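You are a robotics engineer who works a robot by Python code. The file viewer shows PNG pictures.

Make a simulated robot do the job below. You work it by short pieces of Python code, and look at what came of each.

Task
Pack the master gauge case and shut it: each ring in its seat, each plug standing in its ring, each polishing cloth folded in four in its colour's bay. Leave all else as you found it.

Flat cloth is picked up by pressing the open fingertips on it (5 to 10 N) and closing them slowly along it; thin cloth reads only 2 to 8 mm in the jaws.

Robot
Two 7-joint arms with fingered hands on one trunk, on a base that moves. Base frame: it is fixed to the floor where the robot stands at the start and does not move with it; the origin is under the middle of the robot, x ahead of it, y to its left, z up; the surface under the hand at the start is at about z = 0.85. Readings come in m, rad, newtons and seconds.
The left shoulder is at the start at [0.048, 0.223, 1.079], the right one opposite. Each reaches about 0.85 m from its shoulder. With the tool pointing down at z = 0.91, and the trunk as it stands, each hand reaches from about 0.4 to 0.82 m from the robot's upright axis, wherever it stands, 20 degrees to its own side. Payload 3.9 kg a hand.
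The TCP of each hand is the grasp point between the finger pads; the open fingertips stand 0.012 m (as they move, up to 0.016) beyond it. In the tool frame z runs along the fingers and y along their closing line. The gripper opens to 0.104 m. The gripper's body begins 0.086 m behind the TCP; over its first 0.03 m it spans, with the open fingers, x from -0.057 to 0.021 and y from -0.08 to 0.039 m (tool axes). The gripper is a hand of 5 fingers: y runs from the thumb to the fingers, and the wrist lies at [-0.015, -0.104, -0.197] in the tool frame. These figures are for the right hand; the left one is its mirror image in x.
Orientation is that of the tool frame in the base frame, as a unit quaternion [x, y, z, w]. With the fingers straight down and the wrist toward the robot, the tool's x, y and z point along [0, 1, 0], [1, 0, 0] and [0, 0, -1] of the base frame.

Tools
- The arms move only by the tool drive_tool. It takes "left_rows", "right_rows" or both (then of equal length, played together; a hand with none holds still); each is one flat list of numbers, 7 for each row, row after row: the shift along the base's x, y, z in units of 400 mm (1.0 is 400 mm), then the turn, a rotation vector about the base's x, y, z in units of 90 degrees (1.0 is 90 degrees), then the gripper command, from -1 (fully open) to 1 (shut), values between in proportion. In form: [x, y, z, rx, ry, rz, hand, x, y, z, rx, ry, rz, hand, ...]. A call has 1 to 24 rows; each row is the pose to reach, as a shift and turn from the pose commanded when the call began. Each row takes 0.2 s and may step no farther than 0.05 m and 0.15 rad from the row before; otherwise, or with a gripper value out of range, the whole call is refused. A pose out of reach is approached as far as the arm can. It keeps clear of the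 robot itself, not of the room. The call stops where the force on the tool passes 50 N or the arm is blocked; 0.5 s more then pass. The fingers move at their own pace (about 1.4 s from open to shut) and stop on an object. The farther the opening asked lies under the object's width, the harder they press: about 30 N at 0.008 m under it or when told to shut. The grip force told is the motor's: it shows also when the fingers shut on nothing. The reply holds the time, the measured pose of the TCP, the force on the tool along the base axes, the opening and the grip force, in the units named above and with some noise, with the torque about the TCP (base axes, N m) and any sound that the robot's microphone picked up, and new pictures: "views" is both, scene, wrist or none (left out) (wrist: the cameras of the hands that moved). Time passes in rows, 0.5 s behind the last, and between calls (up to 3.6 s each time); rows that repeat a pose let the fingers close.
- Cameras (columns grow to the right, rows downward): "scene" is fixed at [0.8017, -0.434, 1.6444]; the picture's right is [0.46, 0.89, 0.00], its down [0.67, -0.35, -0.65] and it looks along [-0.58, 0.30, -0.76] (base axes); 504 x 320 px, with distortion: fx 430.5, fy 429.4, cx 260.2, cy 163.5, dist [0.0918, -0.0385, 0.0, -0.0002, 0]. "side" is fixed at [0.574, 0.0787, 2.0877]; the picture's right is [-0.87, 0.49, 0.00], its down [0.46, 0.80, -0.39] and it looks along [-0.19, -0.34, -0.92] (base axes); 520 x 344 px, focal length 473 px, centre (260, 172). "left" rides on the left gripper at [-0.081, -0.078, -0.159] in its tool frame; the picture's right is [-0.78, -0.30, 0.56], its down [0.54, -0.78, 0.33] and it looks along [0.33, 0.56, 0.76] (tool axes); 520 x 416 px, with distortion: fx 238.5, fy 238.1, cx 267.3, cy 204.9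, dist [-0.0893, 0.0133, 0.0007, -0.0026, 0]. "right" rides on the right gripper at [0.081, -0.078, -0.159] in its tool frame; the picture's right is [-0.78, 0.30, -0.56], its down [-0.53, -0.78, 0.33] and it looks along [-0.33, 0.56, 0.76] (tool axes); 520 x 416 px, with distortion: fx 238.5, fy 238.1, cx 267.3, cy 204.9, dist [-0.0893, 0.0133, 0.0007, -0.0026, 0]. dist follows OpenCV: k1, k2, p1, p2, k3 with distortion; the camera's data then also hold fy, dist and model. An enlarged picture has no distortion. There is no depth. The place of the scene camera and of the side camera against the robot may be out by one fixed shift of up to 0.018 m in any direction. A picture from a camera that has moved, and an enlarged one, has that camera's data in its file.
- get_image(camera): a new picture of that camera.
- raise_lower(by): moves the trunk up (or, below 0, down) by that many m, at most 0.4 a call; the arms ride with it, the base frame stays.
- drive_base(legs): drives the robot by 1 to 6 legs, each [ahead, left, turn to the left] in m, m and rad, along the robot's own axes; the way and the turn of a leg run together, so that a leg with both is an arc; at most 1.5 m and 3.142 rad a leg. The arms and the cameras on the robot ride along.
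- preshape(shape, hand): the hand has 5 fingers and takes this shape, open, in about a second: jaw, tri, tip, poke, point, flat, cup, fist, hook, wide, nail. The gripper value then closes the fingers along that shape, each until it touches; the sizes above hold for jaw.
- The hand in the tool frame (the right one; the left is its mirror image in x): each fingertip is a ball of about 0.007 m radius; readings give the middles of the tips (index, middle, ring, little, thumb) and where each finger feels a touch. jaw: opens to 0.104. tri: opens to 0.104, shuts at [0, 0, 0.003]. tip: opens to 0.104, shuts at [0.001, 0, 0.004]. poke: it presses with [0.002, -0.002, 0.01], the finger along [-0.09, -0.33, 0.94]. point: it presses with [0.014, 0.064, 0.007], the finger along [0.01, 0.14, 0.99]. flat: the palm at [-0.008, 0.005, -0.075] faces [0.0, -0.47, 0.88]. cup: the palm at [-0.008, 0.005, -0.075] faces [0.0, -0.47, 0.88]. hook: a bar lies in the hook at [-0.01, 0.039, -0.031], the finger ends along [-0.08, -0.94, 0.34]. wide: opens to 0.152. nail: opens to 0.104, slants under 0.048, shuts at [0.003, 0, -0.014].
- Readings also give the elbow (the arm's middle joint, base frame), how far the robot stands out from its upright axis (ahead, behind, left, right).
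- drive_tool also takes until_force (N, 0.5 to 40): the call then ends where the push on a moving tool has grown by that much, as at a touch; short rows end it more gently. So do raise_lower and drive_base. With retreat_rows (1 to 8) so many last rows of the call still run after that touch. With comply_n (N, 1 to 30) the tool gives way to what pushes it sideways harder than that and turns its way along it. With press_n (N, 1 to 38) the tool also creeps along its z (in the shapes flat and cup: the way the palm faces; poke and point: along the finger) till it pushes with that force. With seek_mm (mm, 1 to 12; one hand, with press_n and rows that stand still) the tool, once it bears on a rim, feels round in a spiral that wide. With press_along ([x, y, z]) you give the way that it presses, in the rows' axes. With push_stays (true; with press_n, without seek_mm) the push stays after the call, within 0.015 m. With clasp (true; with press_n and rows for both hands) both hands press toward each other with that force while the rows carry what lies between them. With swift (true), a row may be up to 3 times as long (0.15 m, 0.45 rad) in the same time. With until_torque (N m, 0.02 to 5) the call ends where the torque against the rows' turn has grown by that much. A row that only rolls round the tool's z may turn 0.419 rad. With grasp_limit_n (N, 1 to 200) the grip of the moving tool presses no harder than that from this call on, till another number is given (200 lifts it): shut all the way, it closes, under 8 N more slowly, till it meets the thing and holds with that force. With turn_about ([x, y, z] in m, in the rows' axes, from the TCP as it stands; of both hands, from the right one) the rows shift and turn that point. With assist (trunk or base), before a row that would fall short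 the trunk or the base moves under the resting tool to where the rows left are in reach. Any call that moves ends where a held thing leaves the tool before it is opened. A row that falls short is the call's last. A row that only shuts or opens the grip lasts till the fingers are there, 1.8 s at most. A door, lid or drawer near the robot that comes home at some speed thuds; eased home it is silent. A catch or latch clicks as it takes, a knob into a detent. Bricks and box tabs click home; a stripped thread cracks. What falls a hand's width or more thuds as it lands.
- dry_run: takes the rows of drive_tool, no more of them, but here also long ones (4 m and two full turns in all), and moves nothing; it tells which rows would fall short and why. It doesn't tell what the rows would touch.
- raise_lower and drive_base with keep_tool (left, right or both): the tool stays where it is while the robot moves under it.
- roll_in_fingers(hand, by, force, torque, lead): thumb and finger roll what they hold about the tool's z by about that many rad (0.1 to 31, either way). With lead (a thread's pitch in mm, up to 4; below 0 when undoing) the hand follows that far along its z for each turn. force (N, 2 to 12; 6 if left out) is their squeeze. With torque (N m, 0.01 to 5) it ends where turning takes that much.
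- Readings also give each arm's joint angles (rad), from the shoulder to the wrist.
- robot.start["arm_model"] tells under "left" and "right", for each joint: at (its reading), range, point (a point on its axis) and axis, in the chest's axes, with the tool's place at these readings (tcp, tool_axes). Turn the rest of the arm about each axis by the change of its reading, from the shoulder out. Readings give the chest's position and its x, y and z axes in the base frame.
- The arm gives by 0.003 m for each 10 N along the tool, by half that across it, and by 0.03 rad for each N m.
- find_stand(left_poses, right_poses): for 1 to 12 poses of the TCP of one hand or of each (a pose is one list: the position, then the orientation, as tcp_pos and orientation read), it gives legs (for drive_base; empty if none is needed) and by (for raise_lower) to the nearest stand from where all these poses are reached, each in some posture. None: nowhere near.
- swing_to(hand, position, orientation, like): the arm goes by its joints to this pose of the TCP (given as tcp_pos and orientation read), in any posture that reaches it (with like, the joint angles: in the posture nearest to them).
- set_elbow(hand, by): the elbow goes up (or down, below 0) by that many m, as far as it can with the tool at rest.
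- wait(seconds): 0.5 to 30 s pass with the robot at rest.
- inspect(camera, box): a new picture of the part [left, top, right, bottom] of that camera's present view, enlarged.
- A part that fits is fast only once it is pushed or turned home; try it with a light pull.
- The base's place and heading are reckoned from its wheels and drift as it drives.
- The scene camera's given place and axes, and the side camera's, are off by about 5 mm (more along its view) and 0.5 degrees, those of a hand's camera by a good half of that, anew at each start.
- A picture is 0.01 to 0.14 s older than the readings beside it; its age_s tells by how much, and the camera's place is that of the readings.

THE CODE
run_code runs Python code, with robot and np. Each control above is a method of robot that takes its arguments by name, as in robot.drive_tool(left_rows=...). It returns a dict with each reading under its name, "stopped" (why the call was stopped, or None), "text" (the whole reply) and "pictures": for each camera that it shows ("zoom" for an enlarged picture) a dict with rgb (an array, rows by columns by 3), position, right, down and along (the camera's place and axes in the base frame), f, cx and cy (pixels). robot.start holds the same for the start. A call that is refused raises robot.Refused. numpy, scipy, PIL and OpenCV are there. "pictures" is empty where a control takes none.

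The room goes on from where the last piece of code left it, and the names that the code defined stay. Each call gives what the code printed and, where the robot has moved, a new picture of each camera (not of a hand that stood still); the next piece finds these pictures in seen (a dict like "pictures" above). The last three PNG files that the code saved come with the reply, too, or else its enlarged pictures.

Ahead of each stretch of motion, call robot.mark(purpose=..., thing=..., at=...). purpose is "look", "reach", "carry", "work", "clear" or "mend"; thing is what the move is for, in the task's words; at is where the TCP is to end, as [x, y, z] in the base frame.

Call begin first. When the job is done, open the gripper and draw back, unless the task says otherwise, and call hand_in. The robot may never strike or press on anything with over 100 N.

Request:
begin()

```text
The code runs in /workdir/runs/start0.
time: 0.0
left_tcp_pos: [0.5038, -0.0275, 1.1379]
left_orientation: [0.707, 0.707, -0.001, -0.001]
left_contact_force: [-0.3, 0.0, 0.4]
left_torque: [0.01, 0.01, -0.02]
left_gripper_width: 0.1034
left_grip_force: 0.0
left_shape: jaw
left_fingertips: [[-0.0057, 0.0572, 0.0027], [0.0111, 0.0587, 0.0041], [0.0276, 0.0602, 0.0004], [0.0435, 0.0566, -0.0196], [-0.0002, -0.0592, 0.002]]
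left_joint angles: [1.995, 0.131, -1.098, 1.48, 1.157, -1.934, 1.189]
left_elbow: [0.3565, 0.2495, 1.1831]
right_tcp_pos: [0.4377, -0.4404, 1.2215]
right_orientation: [0.706, 0.708, -0.002, -0.001]
right_contact_force: [-0.4, -0.6, 0.0]
right_torque: [0.0, -0.01, 0.0]
right_gripper_width: 0.1038
right_grip_force: 0.0
right_shape: jaw
right_fingertips: [[0.0052, 0.0584, 0.0036], [-0.0114, 0.059, 0.0044], [-0.0285, 0.0588, 0.0002], [-0.0422, 0.0571, -0.0187], [0.0005, -0.0594, 0.0025]]
right_joint angles: [2.133, 1.1, -0.916, 1.445, 1.4, -2.012, 0.274]
right_elbow: [0.1901, -0.5082, 1.1596]
trunk travel left (down, up): [-0.2, 0.191]
robot x, y, heading: [0.0009, -0.0003, 0.005]
stands out: [0.58, 0.415, 0.317, 0.58]
chest position: [0.0086, -0.0014, 1.083]
chest axes: [[0.9911, 0.0003, -0.1329], [0.0, 1.0, 0.002], [0.1329, -0.002, 0.9911]]
at 0 s; pictures: scene, right, left, side
```

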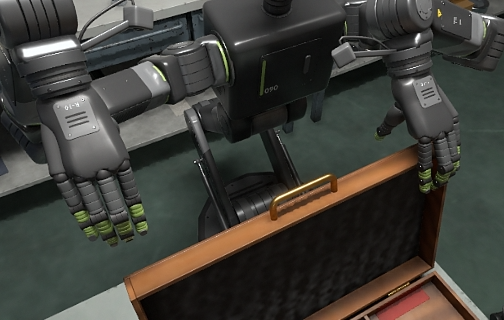

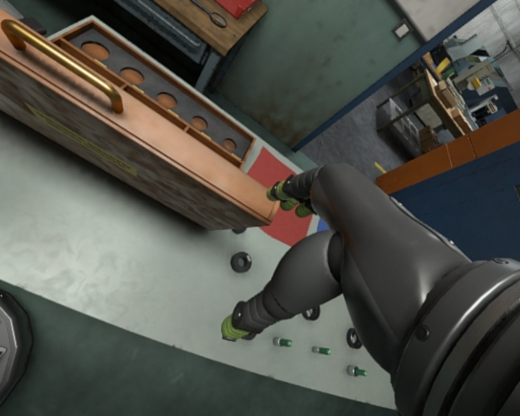

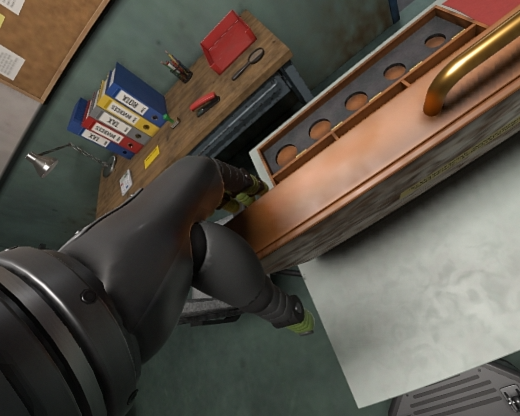

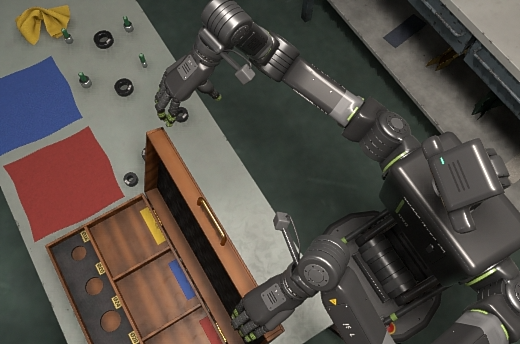

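```python
import numpy as np, cv2
from PIL import Image
print(robot.start.keys())
for k,v in robot.start['pictures'].items():
    print(k, {a:(b if a!='rgb' else b.shape) for a,b in v.items()})
print(robot.start['arm_model'])
def save(p,name,scale=2):
    im=Image.fromarray(np.asarray(p['rgb']).astype(np.uint8))
    im=im.resize((im.width*scale,im.height*scale),Image.LANCZOS); im.save(name)
save(robot.start['pictures']['side'],'side.png',3)
save(robot.start['pictures']['right'],'right.png',2)
save(robot.start['pictures']['left'],'left.png',2)
```

```text
dict_keys(['stopped', 'text', 'time', 'left_tcp_pos', 'left_orientation', 'left_contact_force', 'left_torque', 'left_gripper_width', 'left_grip_force', 'left_shape', 'left_fingertips', 'left_joint angles', 'left_elbow', 'right_tcp_pos', 'right_orientation', 'right_contact_force', 'right_torque', 'right_gripper_width', 'right_grip_force', 'right_shape', 'right_fingertips', 'right_joint angles', 'right_elbow', 'trunk travel left (down, up)', 'robot x, y, heading', 'stands out', 'chest position', 'chest axes', 'pictures', 'arm_model'])
scene {'position': array([ 0.8017, -0.434 ,  1.6444]), 'right': array([0.4627, 0.8865, 0.    ]), 'down': array([ 0.6723, -0.3509, -0.6518]), 'along': array([-0.5779,  0.3016, -0.7584]), 'f': 430.5, 'cx': 260.2, 'cy': 163.5, 'fy': 429.4, 'dist': array([ 0.0918, -0.0385,  0.    , -0.0002,  0.    ]), 'model': 'radial', 'age_s': 0.119, 'rgb': (320, 504, 3)}
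right {'position': array([ 0.3581, -0.3607,  1.38  ]), 'right': array([ 0.2968, -0.7764,  0.556 ]), 'down': array([-0.7774, -0.5346, -0.3314]), 'along': array([ 0.5545, -0.3339, -0.7622]), 'f': 238.5, 'cx': 267.3, 'cy': 204.9, 'fy': 238.1, 'dist': array([-0.0893,  0.0133,  0.0007, -0.0026,  0.    ]), 'model': 'radial', 'age_s': 0.045, 'rgb': (416, 520, 3)}
left {'position': array([ 0.4259, -0.1098,  1.2979]), 'right': array([-0.2964, -0.7754, -0.5576]), 'down': array([-0.7777,  0.5349, -0.3304]), 'along': array([ 0.5545,  0.3356, -0.7615]), 'f': 238.5, 'cx': 267.3, 'cy': 204.9, 'fy': 238.1, 'dist': array([-0.0893,  0.0133,  0.0007, -0.0026,  0.    ]), 'model': 'radial', 'age_s': 0.025, 'rgb': (416, 520, 3)}
side {'position': array([0.574 , 0.0787, 2.0877]), 'right': array([-0.8695,  0.4939,  0.    ]), 'down': array([ 0.4551,  0.8012, -0.3886]), 'along': array([-0.192 , -0.3379, -0.9214]), 'f': 472.6, 'cx': 260.0, 'cy': 172.0, 'age_s': 0.061, 'rgb': (344, 520, 3)}
{'left': {'at': [1.99578, 0.1302, -1.09746, 1.47934, 1.15646, -1.93313, 1.18892], 'range': [[-1.15192, 2.96706], [-0.40143, 2.56563], [-2.56563, 2.56563], [0.03491, 2.51327], [-2.86234, 2.86234], [-2.00713, 2.00713], [-3.00197, 3.00197]], 'point': [[0.0382, 0.1557, 0.0001], [0.0382, 0.2253, 0.0], [0.1269, 0.2381, 0.0403], [0.3323, 0.2504, 0.1436], [0.3503, 0.1708, 0.1993], [0.3501, -0.0073, 0.3022], [0.3888, -0.0074, 0.263]], 'axis': [[-0.0003, -1.0, 0.002], [-0.4138, 0.002, 0.9104], [-0.9027, -0.1305, -0.41], [0.4221, -0.4537, -0.7849], [0.0008, 0.866, -0.5001], [-0.6599, -0.3753, -0.6509], [-0.7029, 0.0021, 0.7113]], 'slides': [False, False, False, False, False, False, False], 'tcp': [0.48, -0.0228, 0.1206], 'tool_axes': [[-0.0005, 1.0, -0.0034], [0.9911, 0.0009, 0.1333], [0.1333, -0.0033, -0.9911]]}, 'right':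 {'at': [2.13297, 1.09903, -0.917, 1.44443, 1.40063, -2.01254, 0.27349], 'range': [[-1.15192, 2.96706], [-0.40143, 2.56563], [-2.56563, 2.56563], [0.03491, 2.51327], [-2.86234, 2.86234], [-2.00713, 2.00713], [-3.00197, 3.00197]], 'point': [[0.0381, -0.1513, 0.0008], [0.0381, -0.2208, 0.0009], [0.0758, -0.3084, 0.0249], [0.1693, -0.5053, 0.0989], [0.2071, -0.4999, 0.19], [0.2727, -0.4491, 0.3781], [0.3113, -0.4492, 0.339]], 'axis': [[-0.0003, -1.0, 0.002], [0.5344, -0.0019, -0.8453], [0.3838, -0.8904, 0.2446], [-0.8822, -0.2754, 0.382], [0.319, 0.2473, 0.9149], [0.192, -0.9622, 0.1931], [0.7026, -0.0026, -0.7115]], 'slides': [False, False, False, False, False, False, False], 'tcp': [0.4024, -0.4348, 0.1965], 'tool_axes': [[0.0002, 1.0, -0.0034], [0.9911, 0.0002, 0.1329], [0.1329, -0.0034, -0.9911]]}}
at 0 s; pictures: side.png, right.png, left.png
```

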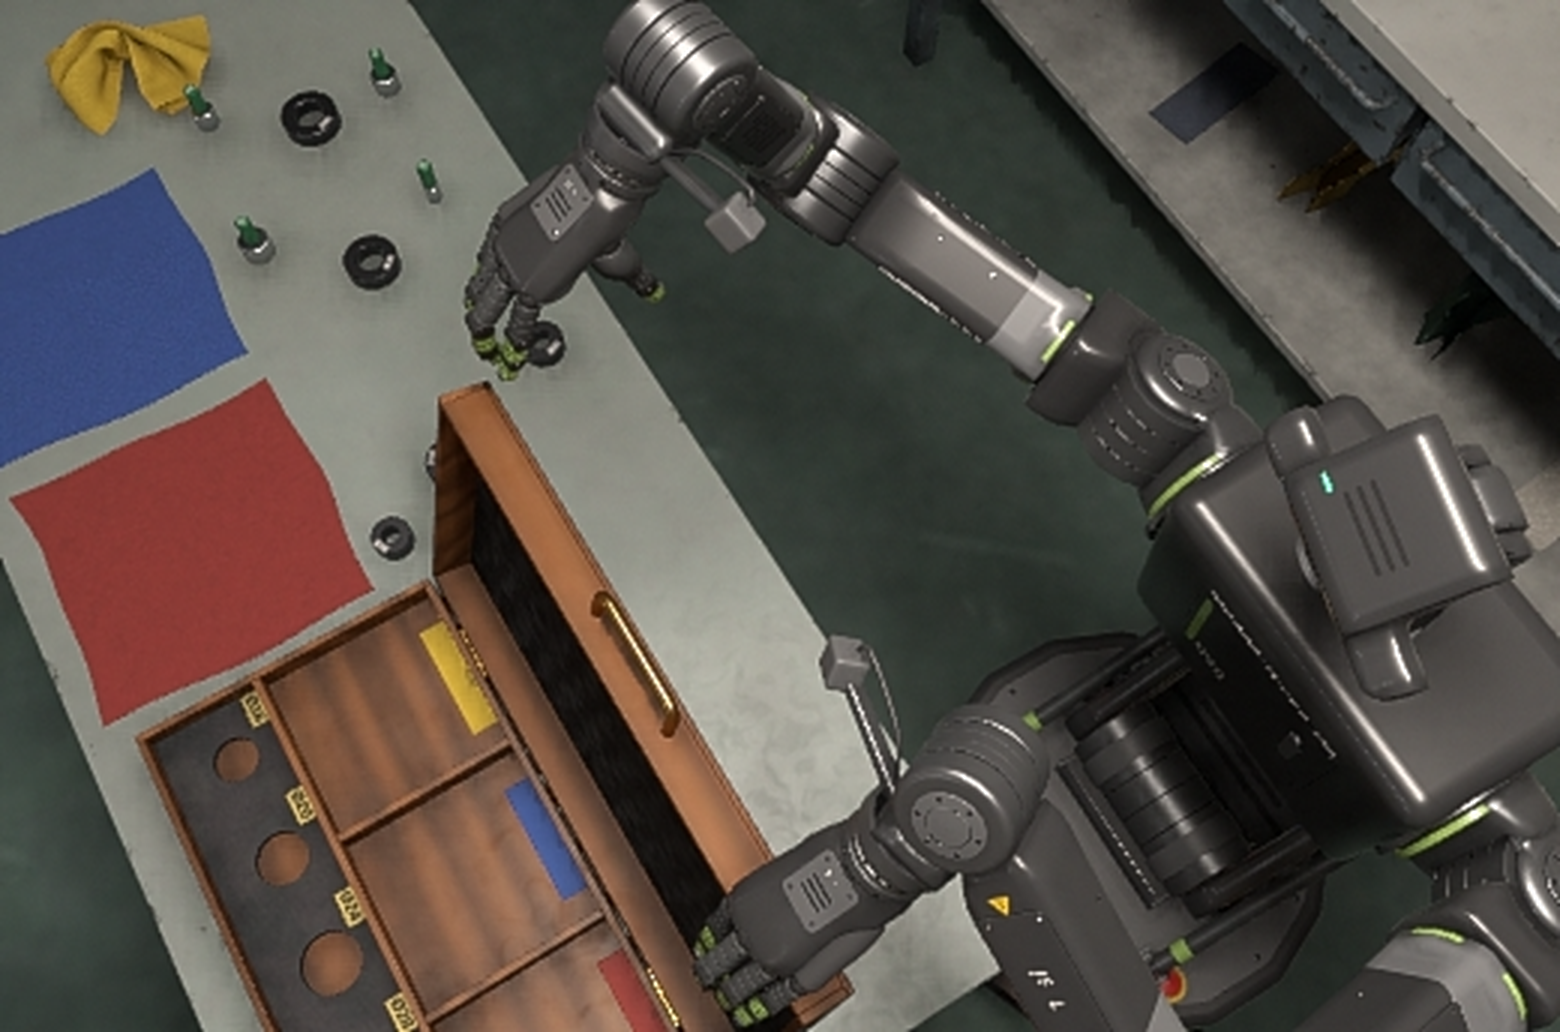

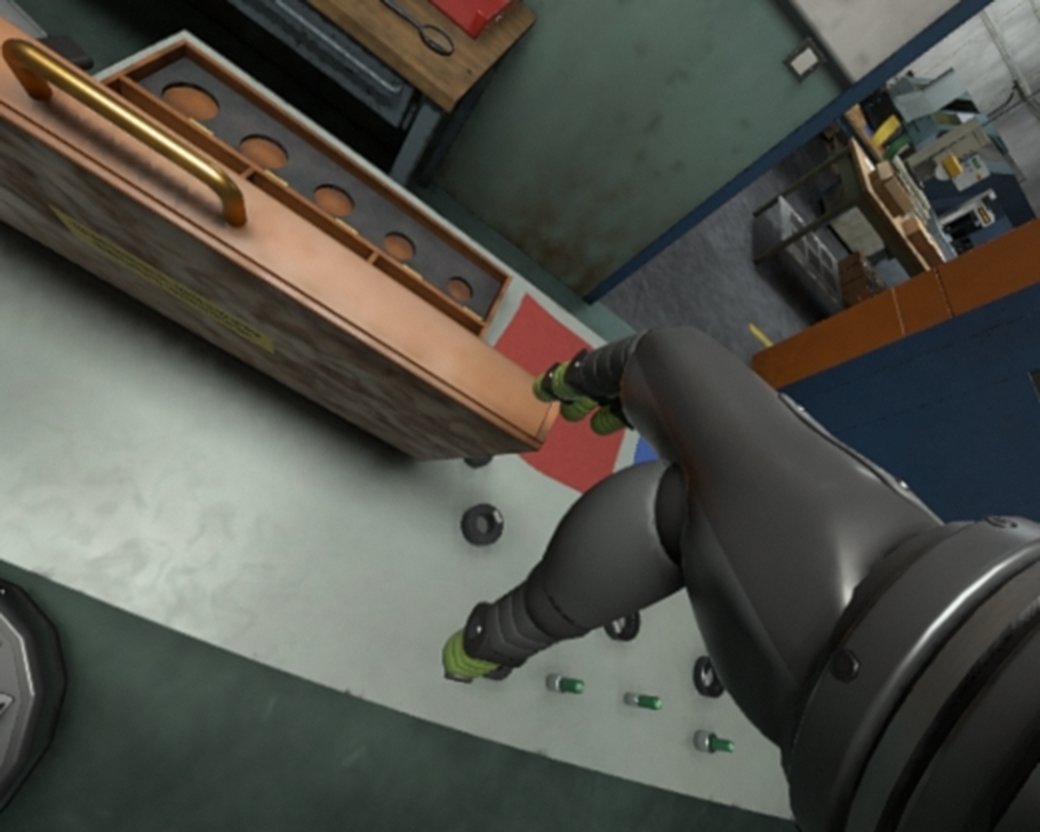

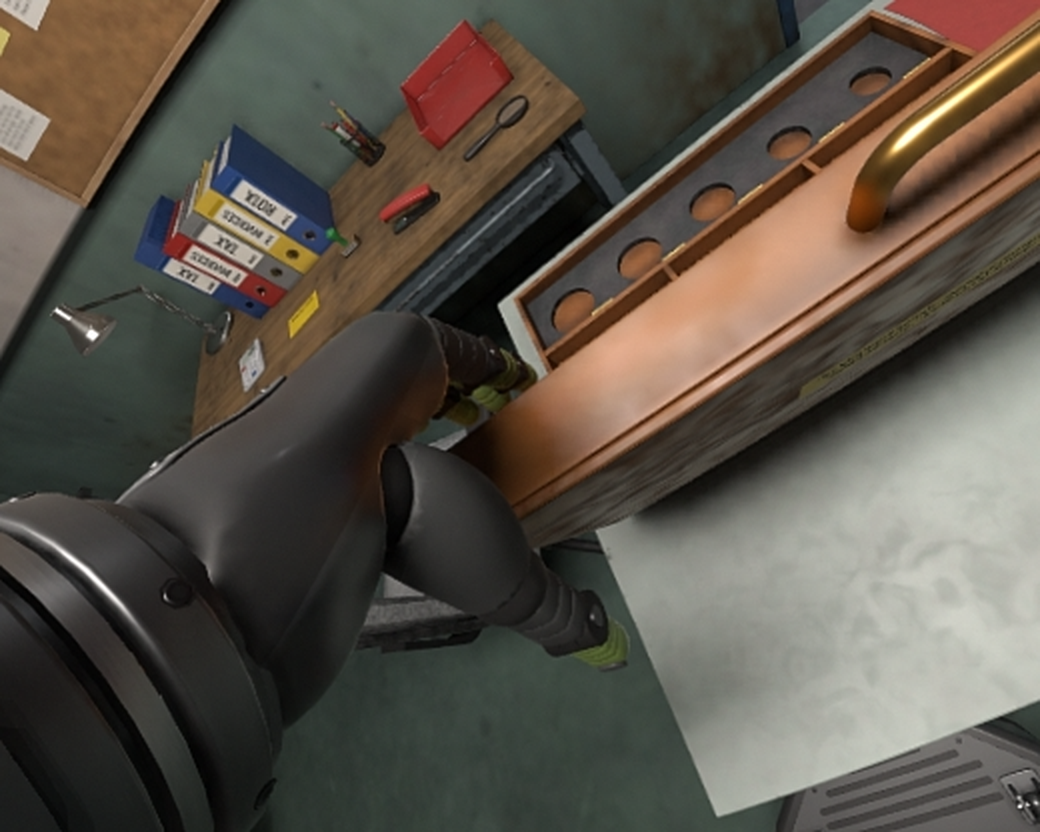

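```python
Z={}
def zoom(cam,box,name):
    r=robot.inspect(camera=cam,box=box)
    p=r['pictures']['zoom']; Z[name]=p
    Image.fromarray(np.asarray(p['rgb']).astype(np.uint8)).save(name+'.png')
    print(name,{a:(b if a!='rgb' else b.shape) for a,b in p.items()})
    return p
zoom('side',[0,0,180,120],'s1')
zoom('side',[0,100,200,250],'s2')
zoom('side',[30,190,260,344],'s3')
```

```text
s1 {'position': array([0.574 , 0.0787, 2.0877]), 'right': array([-0.8695,  0.4939,  0.    ]), 'down': array([ 0.4551,  0.8012, -0.3886]), 'along': array([-0.192 , -0.3379, -0.9214]), 'f': 1354.7, 'cx': 745.3, 'cy': 493.1, 'age_s': 0.061, 'rgb': (344, 520, 3)}
s2 {'position': array([0.574 , 0.0787, 2.0877]), 'right': array([-0.8695,  0.4939,  0.    ]), 'down': array([ 0.4551,  0.8012, -0.3886]), 'along': array([-0.192 , -0.3379, -0.9214]), 'f': 1083.8, 'cx': 596.3, 'cy': 165.1, 'age_s': 0.061, 'rgb': (344, 520, 3)}
s3 {'position': array([0.574 , 0.0787, 2.0877]), 'right': array([-0.8695,  0.4939,  0.    ]), 'down': array([ 0.4551,  0.8012, -0.3886]), 'along': array([-0.192 , -0.3379, -0.9214]), 'f': 1055.6, 'cx': 516.9, 'cy': -40.2, 'age_s': 0.061, 'rgb': (344, 520, 3)}
at 0 s; pictures: s1.png, s2.png, s3.png
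```

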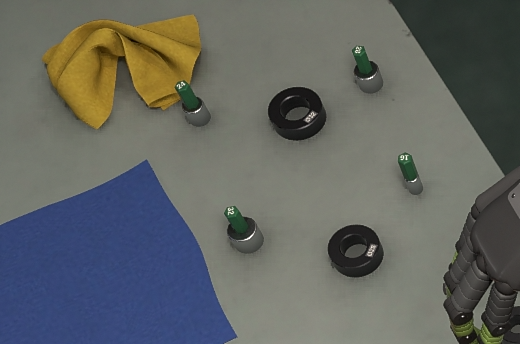

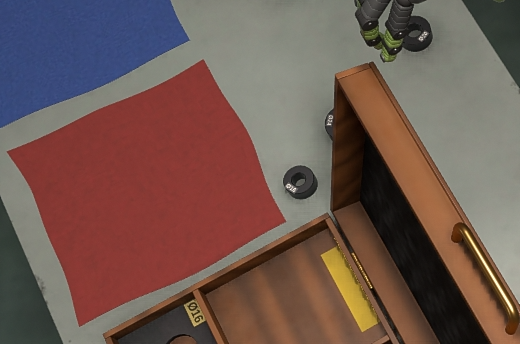

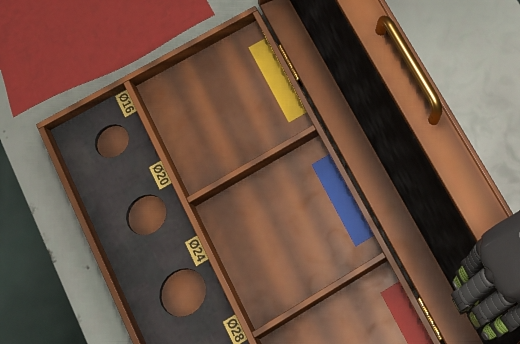

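```python
from scipy.spatial.transform import Rotation as Rot
def camK(p):
    return np.array([[p['f'],0,p['cx']],[0,p.get('fy',p['f']),p['cy']],[0,0,1.]])
def camR(p):
    return np.array([p['right'],p['down'],p['along']],float)
def ray(p,uv):
    uv=np.array(uv,float).reshape(-1,1,2)
    d=p.get('dist',None)
    n=cv2.undistortPointsIter(uv,camK(p),np.array(d if d is not None else np.zeros(5),float),None,None,(3,50,1e-9)).reshape(-1,2) if hasattr(cv2,'undistortPointsIter') else cv2.undistortPoints(uv,camK(p),np.array(d if d is not None else np.zeros(5),float)).reshape(-1,2)
    v=np.c_[n,np.ones(len(n))]@camR(p)
    return v/np.linalg.norm(v,axis=1,keepdims=True)
def onz(p,uv,z):
    v=ray(p,uv); o=np.array(p['position'],float)
    t=(z-o[2])/v[:,2]
    r=o+v*t[:,None]
    return r[0] if len(r)==1 else r
def proj(p,P):
    P=np.array(P,float).reshape(-1,3)
    c=(P-np.array(p['position']))@camR(p).T
    x=c[:,0]/c[:,2];y=c[:,1]/c[:,2]
    d=p.get('dist',None)
    if d is not None:
        r2=x*x+y*y;k1,k2,p1,p2,k3=d
        f=1+k1*r2+k2*r2**2+k3*r2**3
        x,y=x*f+2*p1*x*y+p2*(r2+2*x*x),y*f+p1*(r2+2*y*y)+2*p2*x*y
    uv=np.c_[x*p['f']+p['cx'],y*p.get('fy',p['f'])+p['cy']]
    uv[c[:,2]<=0]=-1e4
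    return uv
def tri(obs):
    A=np.zeros((3,3));b=np.zeros(3);L=[]
    for p,uv in obs:
        v=ray(p,uv)[0];o=np.array(p['position'],float)
        M=np.eye(3)-np.outer(v,v);A+=M;b+=M@o;L.append((M,o))
    X=np.linalg.solve(A,b)
    return X,[round(float(np.linalg.norm(M@(X-o))),4) for M,o in L]
def topdown(p,z,xr,yr,res=0.001,grid=0.05):
    # picture: up = +x, left = +y
    xs=np.arange(xr[1],xr[0],-res);ys=np.arange(yr[1],yr[0],-res)
    Y,X=np.meshgrid(ys,xs)
    uv=proj(p,np.c_[X.ravel(),Y.ravel(),np.full(X.size,z)]).astype(np.float32)
    im=cv2.remap(np.asarray(p['rgb']).astype(np.uint8),uv[:,0].reshape(X.shape),uv[:,1].reshape(X.shape),cv2.INTER_CUBIC)
    im=np.ascontiguousarray(im)
    if grid:
        ov=im.copy()
        for x in np.arange(np.ceil(xr[0]/grid)*grid,xr[1],grid):
            r=int(round((xr[1]-x)/res));cv2.line(ov,(0,r),(im.shape[1],r),(255,255,255),1);cv2.putText(im,'%.2f'%x,(2,r-2),0,0.4,(0,255,255),1);cv2.putText(ov,'%.2f'%x,(2,r-2),0,0.4,(0,255,255),1)
        for y in np.arange(np.ceil(yr[0]/grid)*grid,yr[1],grid):
            c=int(round((yr[1]-y)/res));cv2.line(ov,(c,0),(c,im.shape[0]),(255,255,255),1);cv2.putText(im,'%.2f'%y,(c+2,12),0,0.4,(0,255,255),1);cv2.putText(ov,'%.2f'%y,(c+2,12),0,0.4,(0,255,255),1)
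        im=cv2.addWeighted(im,0.75,ov,0.25,0)
    return im
def sv(im,name): Image.fromarray(np.asarray(im).astype(np.uint8)).save(name)
P0=robot.start['pictures']
sv(topdown(P0['side'],0.85,(0.2,1.0),(-1.2,0.2),0.001,0.1),'td_side.png')
sv(topdown(P0['right'],0.85,(0.2,1.0),(-1.2,0.2),0.001,0.1),'td_right.png')
sv(topdown(P0['left'],0.85,(0.2,1.0),(-1.2,0.2),0.001,0.1),'td_left.png')
```

```text
at 0 s; pictures: td_side.png, td_right.png, td_left.png
```

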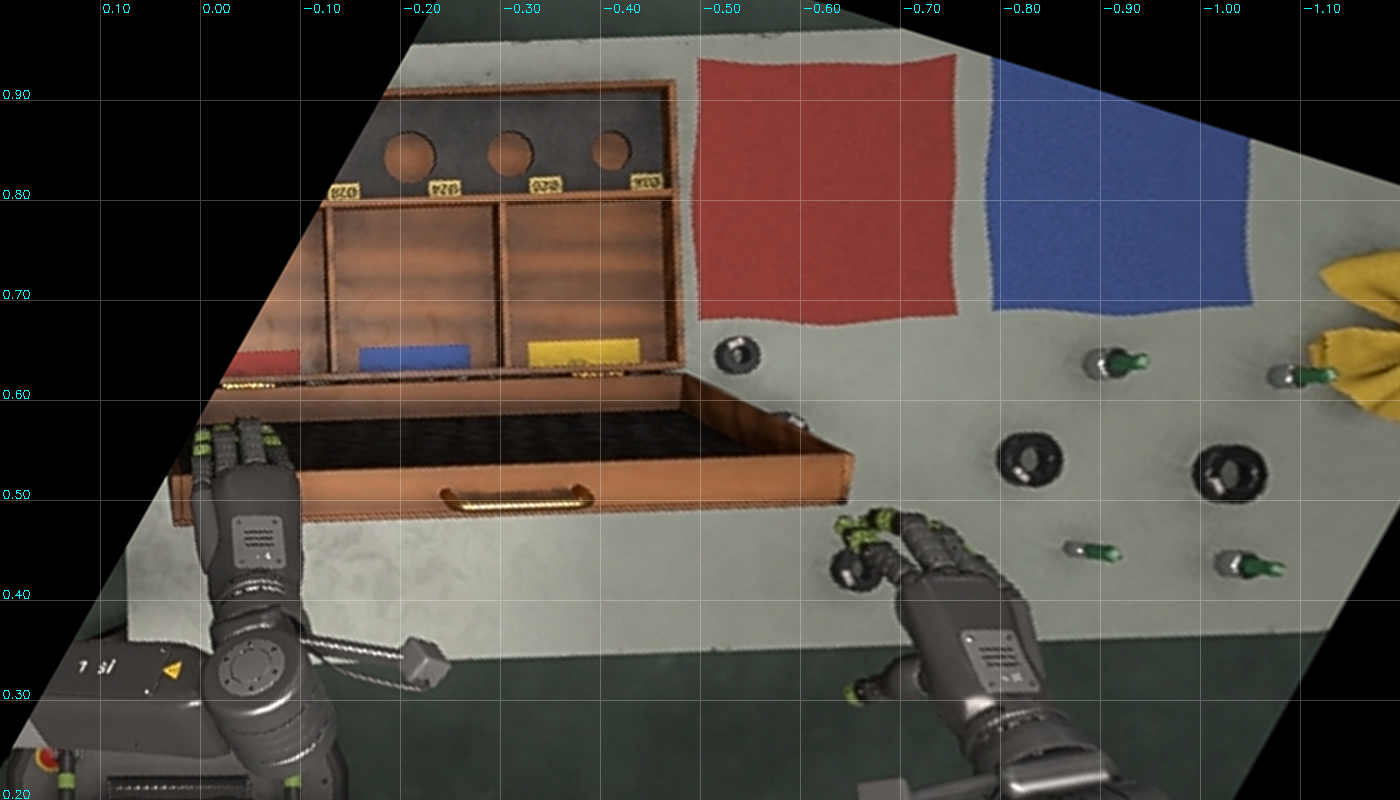

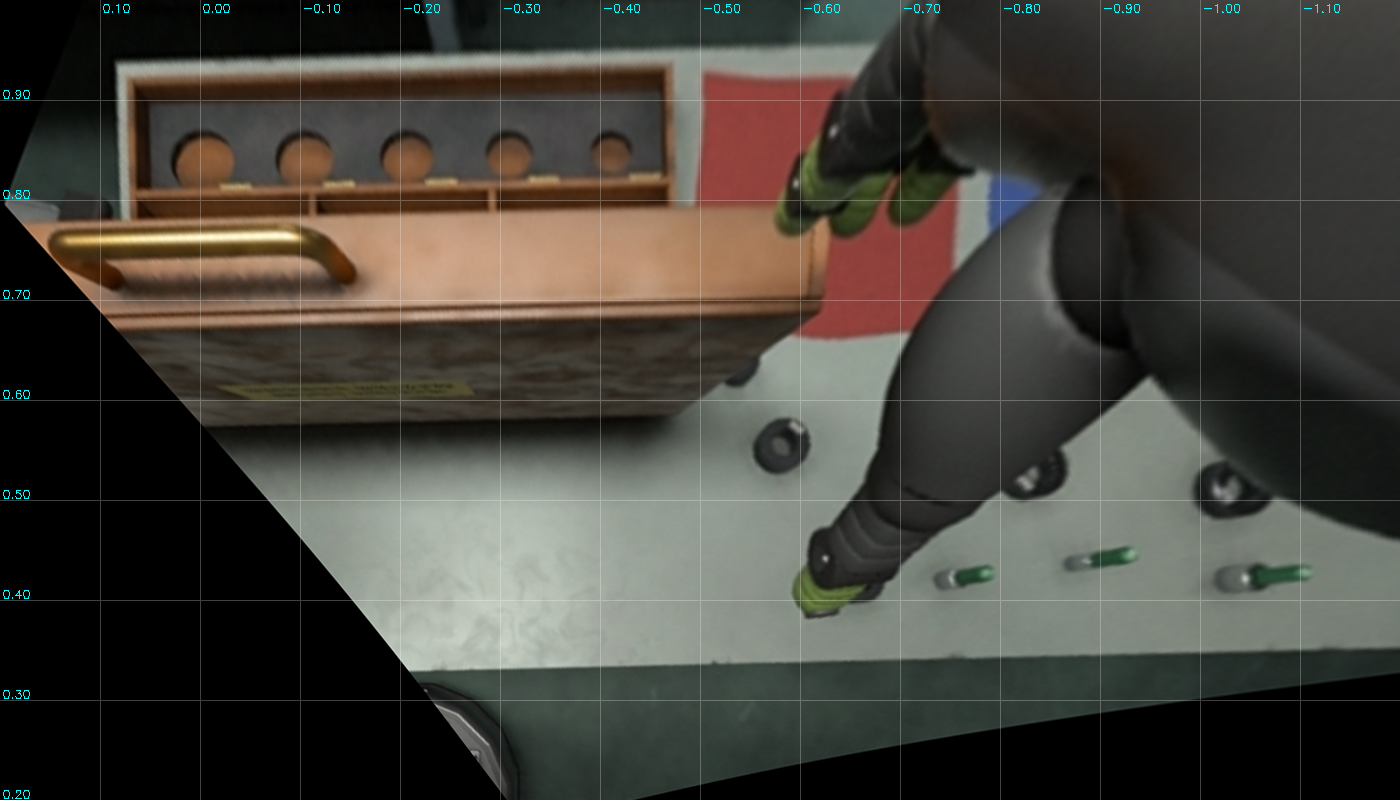

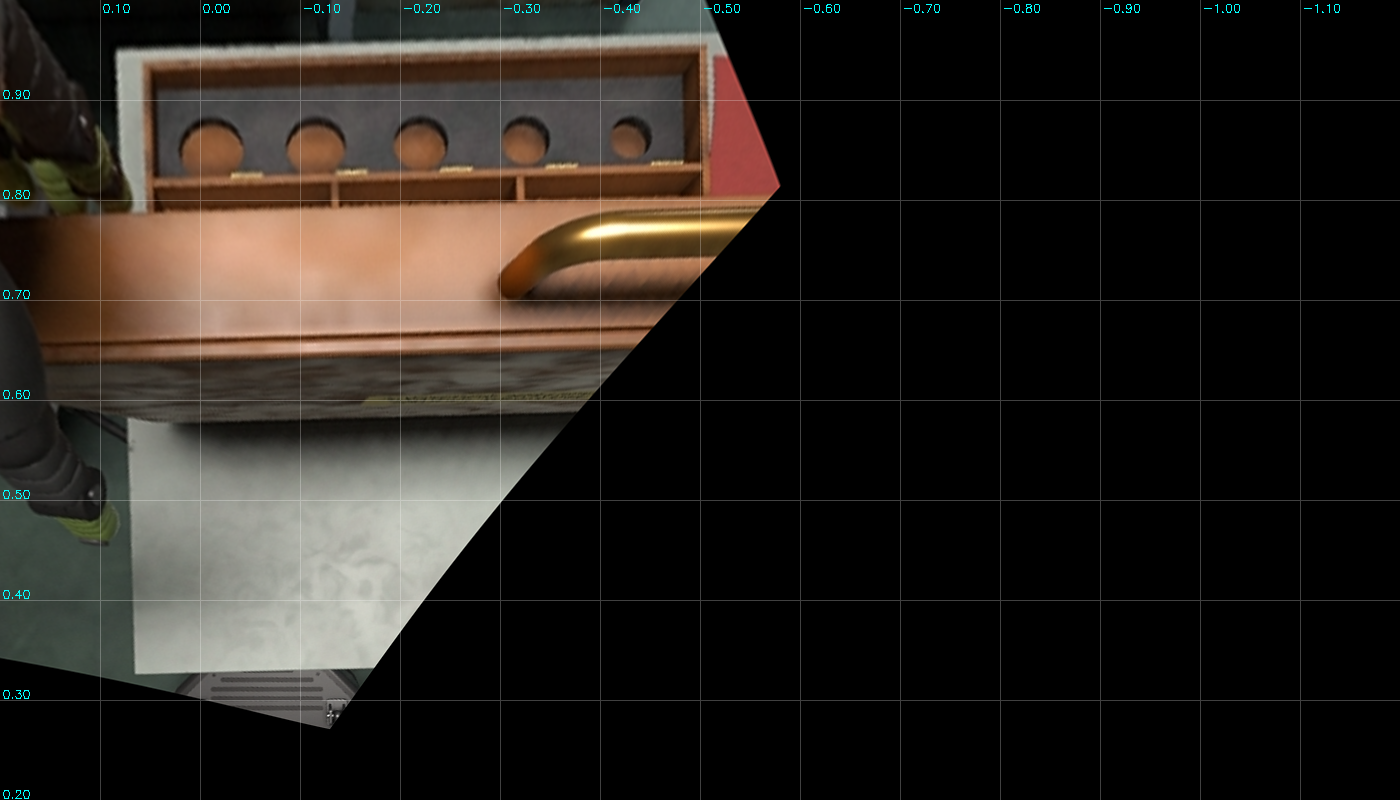

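```python
a=topdown(P0['left'],0.0,(-1.0,4.0),(-3,3),0.005,0.5)
b=topdown(P0['right'],0.0,(-1.0,4.0),(-4,2),0.005,0.5)
c=topdown(P0['side'],0.0,(-2.0,2.0),(-3,2),0.005,0.5)
sv(a,'fl_left.png');sv(b,'fl_right.png');sv(c,'fl_side.png')
```

```text
at 0 s; pictures: fl_left.png, fl_right.png, fl_side.png
```

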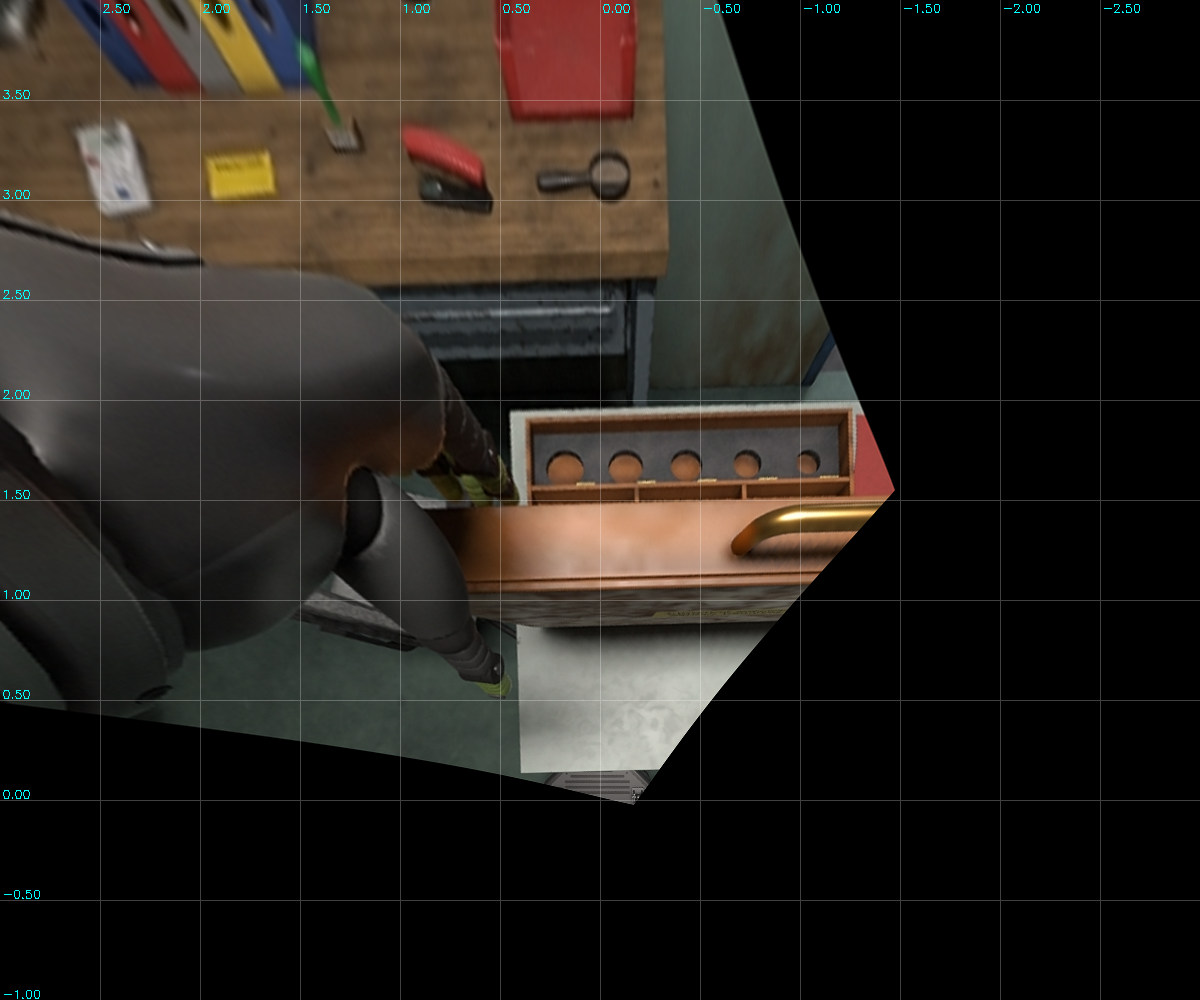

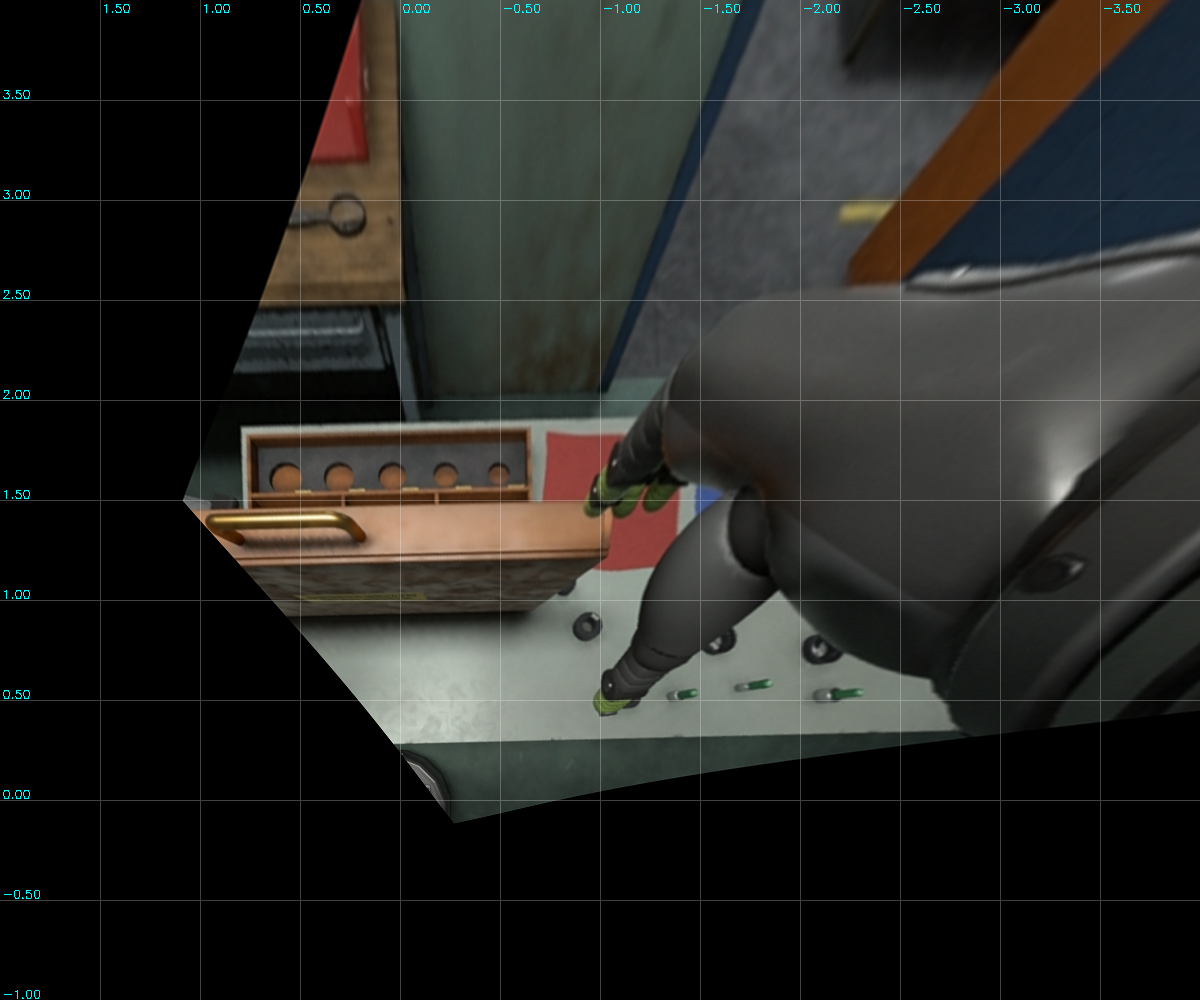

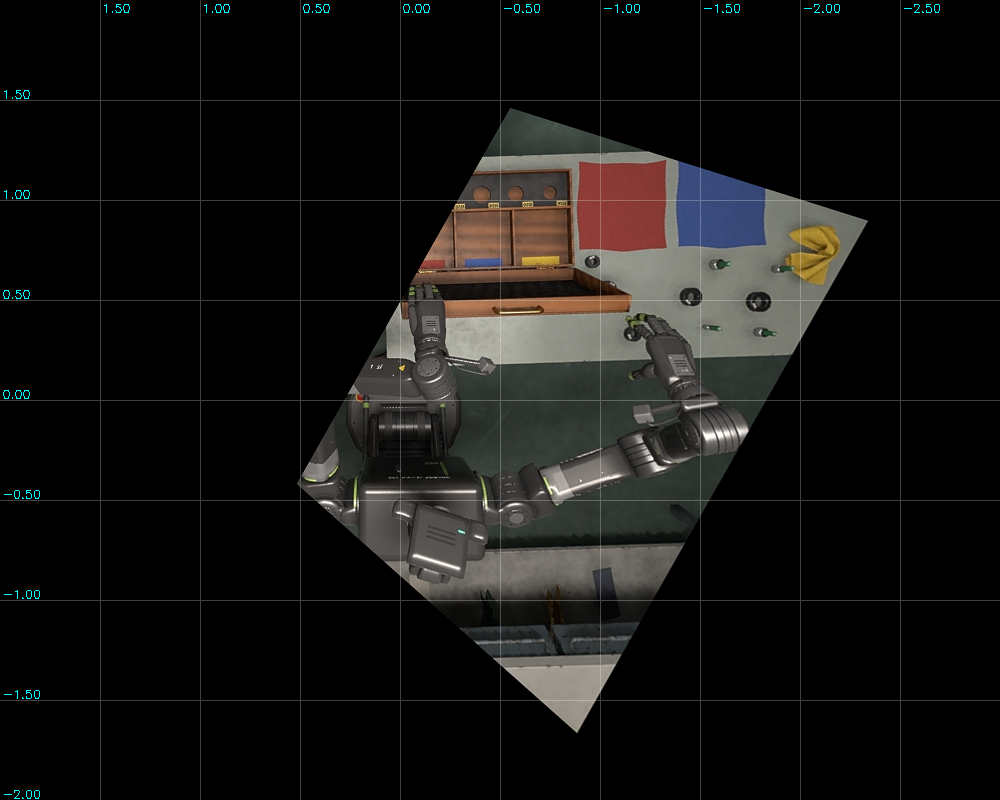

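```python
zoom('right',[260,0,520,260],'r1')
zoom('left',[150,230,330,380],'l1')
zoom('right',[0,0,130,104],'r2')
```

```text
r1 {'position': array([ 0.3581, -0.3607,  1.38  ]), 'right': array([ 0.2968, -0.7764,  0.556 ]), 'down': array([-0.7774, -0.5346, -0.3314]), 'along': array([ 0.5545, -0.3339, -0.7622]), 'f': 327.6, 'cx': 92.0, 'cy': 332.4, 'age_s': 0.045, 'rgb': (417, 520, 3)}
l1 {'position': array([ 0.4259, -0.1098,  1.2979]), 'right': array([-0.2964, -0.7754, -0.5576]), 'down': array([-0.7777,  0.5349, -0.3304]), 'along': array([ 0.5545,  0.3356, -0.7615]), 'f': 613.4, 'cx': 334.5, 'cy': -64.9, 'age_s': 0.025, 'rgb': (417, 520, 3)}
r2 {'position': array([ 0.3581, -0.3607,  1.38  ]), 'right': array([ 0.2968, -0.7764,  0.556 ]), 'down': array([-0.7774, -0.5346, -0.3314]), 'along': array([ 0.5545, -0.3339, -0.7622]), 'f': 748.7, 'cx': 968.3, 'cy': 749.1, 'age_s': 0.045, 'rgb': (417, 520, 3)}
at 0 s; pictures: r1.png, l1.png, r2.png
```

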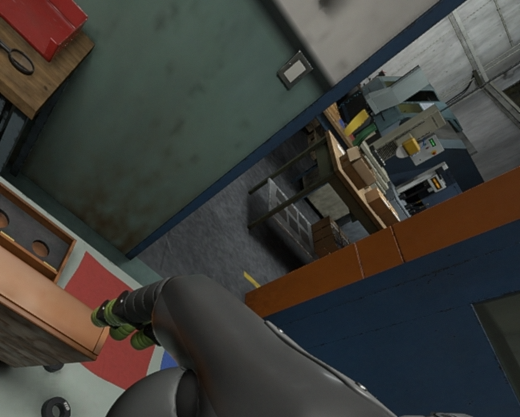

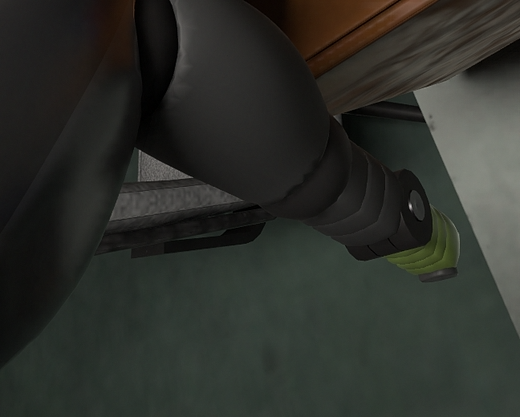

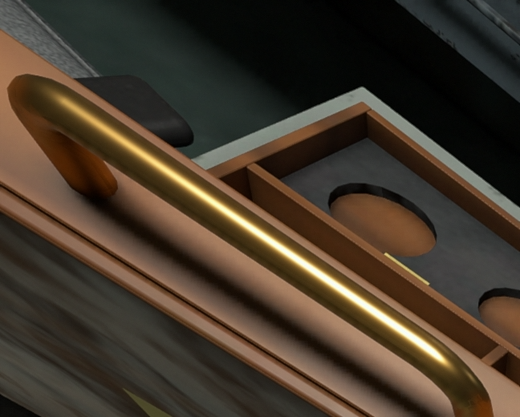

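```python
save(P0['scene'],'scene.png',3)
zoom('right',[10,80,170,200],'r3')
zoom('side',[0,0,90,60],'s4')
```

```text
r3 {'position': array([ 0.3581, -0.3607,  1.38  ]), 'right': array([ 0.2968, -0.7764,  0.556 ]), 'down': array([-0.7774, -0.5346, -0.3314]), 'along': array([ 0.5545, -0.3339, -0.7622]), 'f': 651.7, 'cx': 788.8, 'cy': 408.5, 'age_s': 0.045, 'rgb': (417, 520, 3)}
s4 {'position': array([0.574 , 0.0787, 2.0877]), 'right': array([-0.8695,  0.4939,  0.    ]), 'down': array([ 0.4551,  0.8012, -0.3886]), 'along': array([-0.192 , -0.3379, -0.9214]), 'f': 2709.4, 'cx': 1490.7, 'cy': 986.1, 'age_s': 0.061, 'rgb': (344, 520, 3)}
at 0 s; pictures: scene.png, r3.png, s4.png
```

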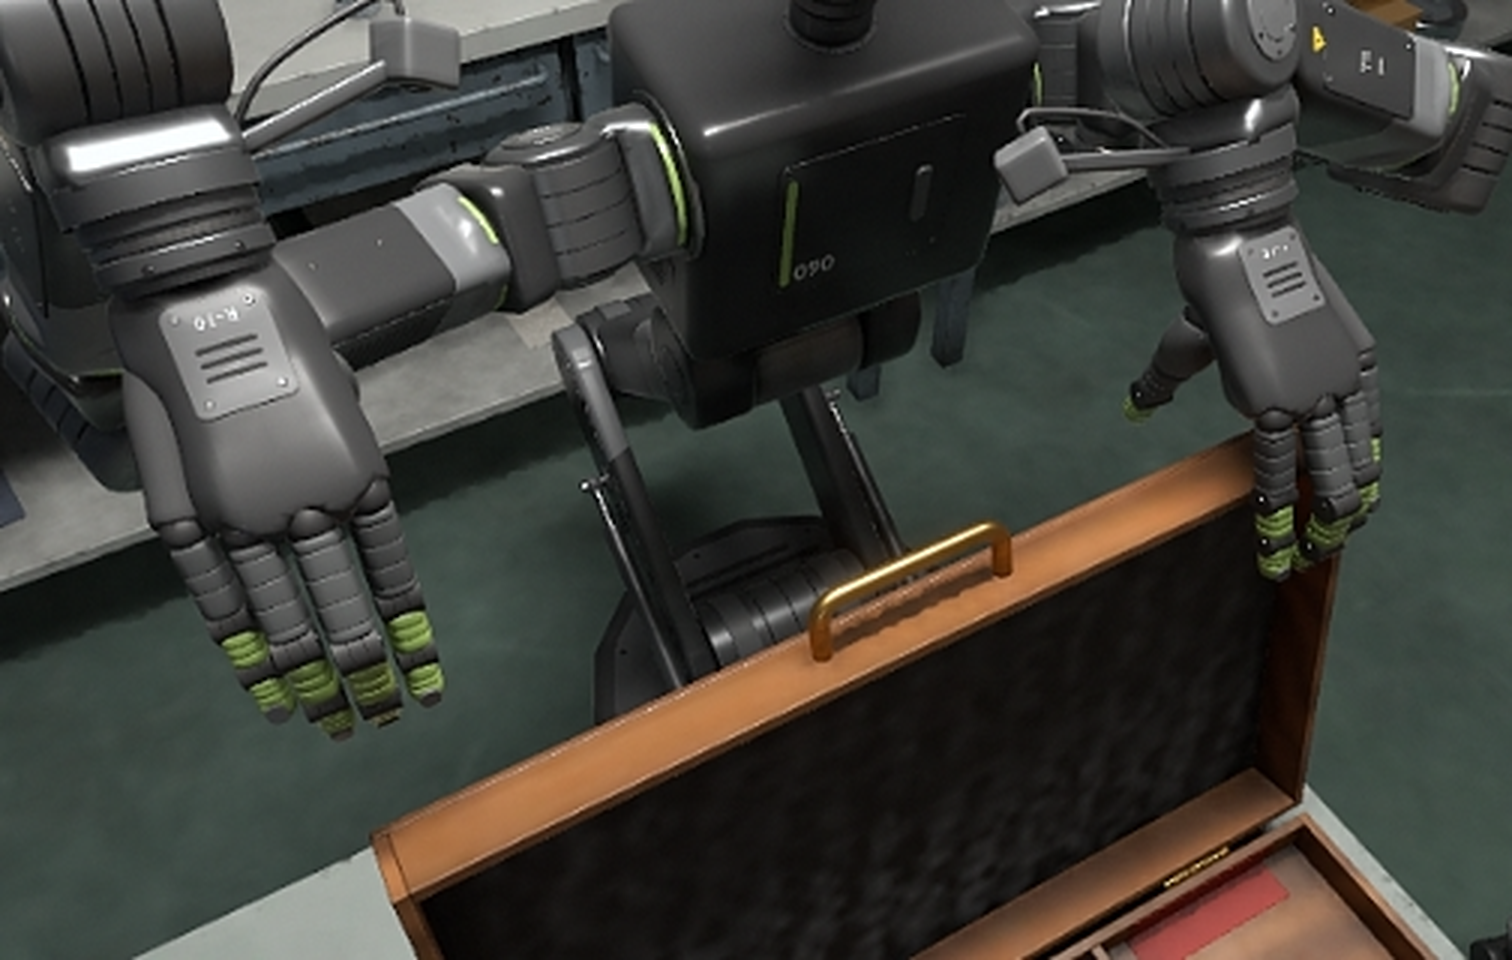

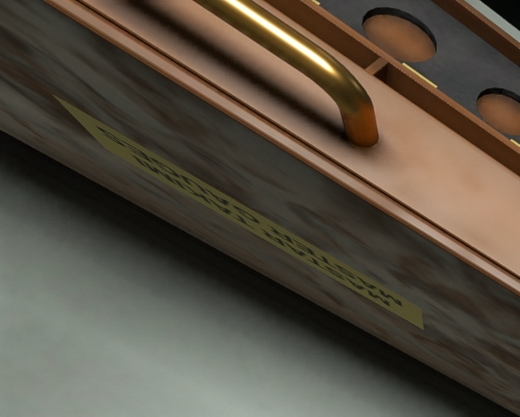

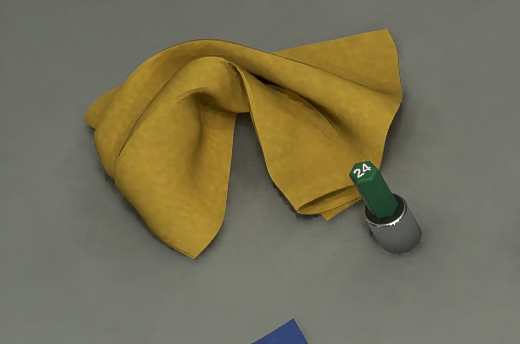

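```python
import time
S,SC,PR,PL=P0['side'],P0['scene'],P0['right'],P0['left']
def T(name,obs): 
    X,e=tri(obs);print(name,X.round(4),e);return X
T('lid top front right',[(S,(440/3,398/3)),(SC,(393/3,905/3)),(PR,(556/2,403/2))])
T('lid top back right',[(S,(488/3,382/3)),(SC,(370/3,835/3)),(PR,(541/2,449/2))])
T('lid top back left',[(S,(850/3,990/3)),(PL,(520/2,520/2))])
T('handle foot R',[(S,(600/3,612/3)),(SC,(822/3,655/3)),(PR,(236/2,218/2)),])
T('handle foot L',[(S,(668/3,728/3)),(SC,(1003/3,572/3)),(PR,(40/2,92/2)),(PL,(865/2,222/2))])
T('case far right top',[(S,(138/3,738/3)),(PR,(512/2,277/2)),(PL,(874/2,10/2))])
T('case far left top',[(PR,(185/2,40/2)),(PL,(512/2,294/2))])
T('table far left',[(PR,(184/2,30/2)),(PL,(498/2,303/2))])
T('seat16',[(S,(237/3,759/3)),(PR,(459/2,289/2)),(PL,(870/2,81/2))])
T('seat20',[(S,(283/3,857/3)),(PR,(398/2,245/2)),(PL,(789/2,143/2))])
T('seat24',[(S,(331/3,962/3)),(PR,(333/2,200/2)),(PL,(713/2,202/2))])
T('seat28',[(PR,(263/2,152/2)),(PL,(641/2,258/2))])
T('seat32',[(PR,(190/2,101/2)),(PL,(574/2,311/2))])
T('red far-left corner',[(S,(105/3,724/3)),(PR,(527/2,293/2))])
T('desk corner',[(PR,(447/2,110/2)),(PL,(585/2,112/2))])
T('plug16 top',[(S,(424/3,163/3)),(PR,(658/2,703/2))])
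T('plug28 top',[(S,(375/3,51/3)),(PR,(730/2,746/2))])
T('hinge left end',[(SC,(1305/3,815/3)),]*1+[(SC,(1305/3,815/3))]) if 0 else None
print(onz(SC,(1305/3,815/3),0.885), onz(S,(433/3,580/3),0.885))
qd=[0.7071,0.7071,0,0]
print(robot.find_stand(right_poses=[[0.845,-0.41,0.88]+qd]))
print(robot.find_stand(left_poses=[[0.845,0,0.88]+qd]))
print(robot.find_stand(left_poses=[[0.93,-0.5,0.85]+qd],right_poses=[[0.93,-0.75,0.85]+qd]))
```

```text
lid top front right [ 0.5461 -0.4737  1.1473] [0.0054, 0.0039, 0.004]
lid top back right [ 0.51   -0.4736  1.1435] [0.0047, 0.0032, 0.0051]
lid top back left [0.509  0.0238 1.0912] [0.0178, 0.0178]
handle foot R [ 0.5216 -0.2656  1.1472] [0.0021, 0.0017, 0.0008]
handle foot L [ 0.5188 -0.1692  1.1519] [0.0032, 0.0023, 0.0041, 0.0056]
case far right top [ 0.906  -0.4652  0.8832] [0.0091, 0.0041, 0.0089]
case far left top [0.8783 0.0347 0.8992] [0.0066, 0.0066]
table far left [0.925  0.0728 0.8654] [0.0041, 0.0041]
seat16 [ 0.8428 -0.4112  0.8622] [0.0069, 0.0056, 0.0084]
seat20 [ 0.84   -0.3106  0.8628] [0.0054, 0.005, 0.0076]
seat24 [ 0.8388 -0.2112  0.8601] [0.0051, 0.0049, 0.0078]
seat28 [ 0.8178 -0.1173  0.8785] [0.0036, 0.0036]
seat32 [ 0.8171 -0.0193  0.8763] [0.0027, 0.0027]
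red far-left corner [ 0.9454 -0.5087  0.8323] [0.0028, 0.0028]
desk corner [ 1.3494 -0.1992  0.7454] [0.0047, 0.0047]
plug16 top [ 0.4434 -0.8964  0.8776] [0.0044, 0.0044]
plug28 top [ 0.4278 -1.054   0.8809] [0.0061, 0.0061]
[0.61422736 0.03530948 0.885     ] [ 0.62696499 -0.46262976  0.885     ]
{'stopped': None, 'text': 'legs: [[0.15, -0.225, 0.0]]\nby: -0.1', 'legs': [[0.15, -0.225, 0.0]], 'by': -0.1, 'pictures': {}}
{'stopped': None, 'text': 'legs: [[0.075, -0.075, 0.0], [0.0, 0.0, -0.524]]\nby: -0.1', 'legs': [[0.075, -0.075, 0.0], [0.0, 0.0, -0.524]], 'by': -0.1, 'pictures': {}}
{'stopped': None, 'text': 'legs: [[1.125, -0.375, 0.0]]\nby: 0.0', 'legs': [[1.125, -0.375, 0.0]], 'by': 0.0, 'pictures': {}}
at 0 s; pictures: scene, side
```

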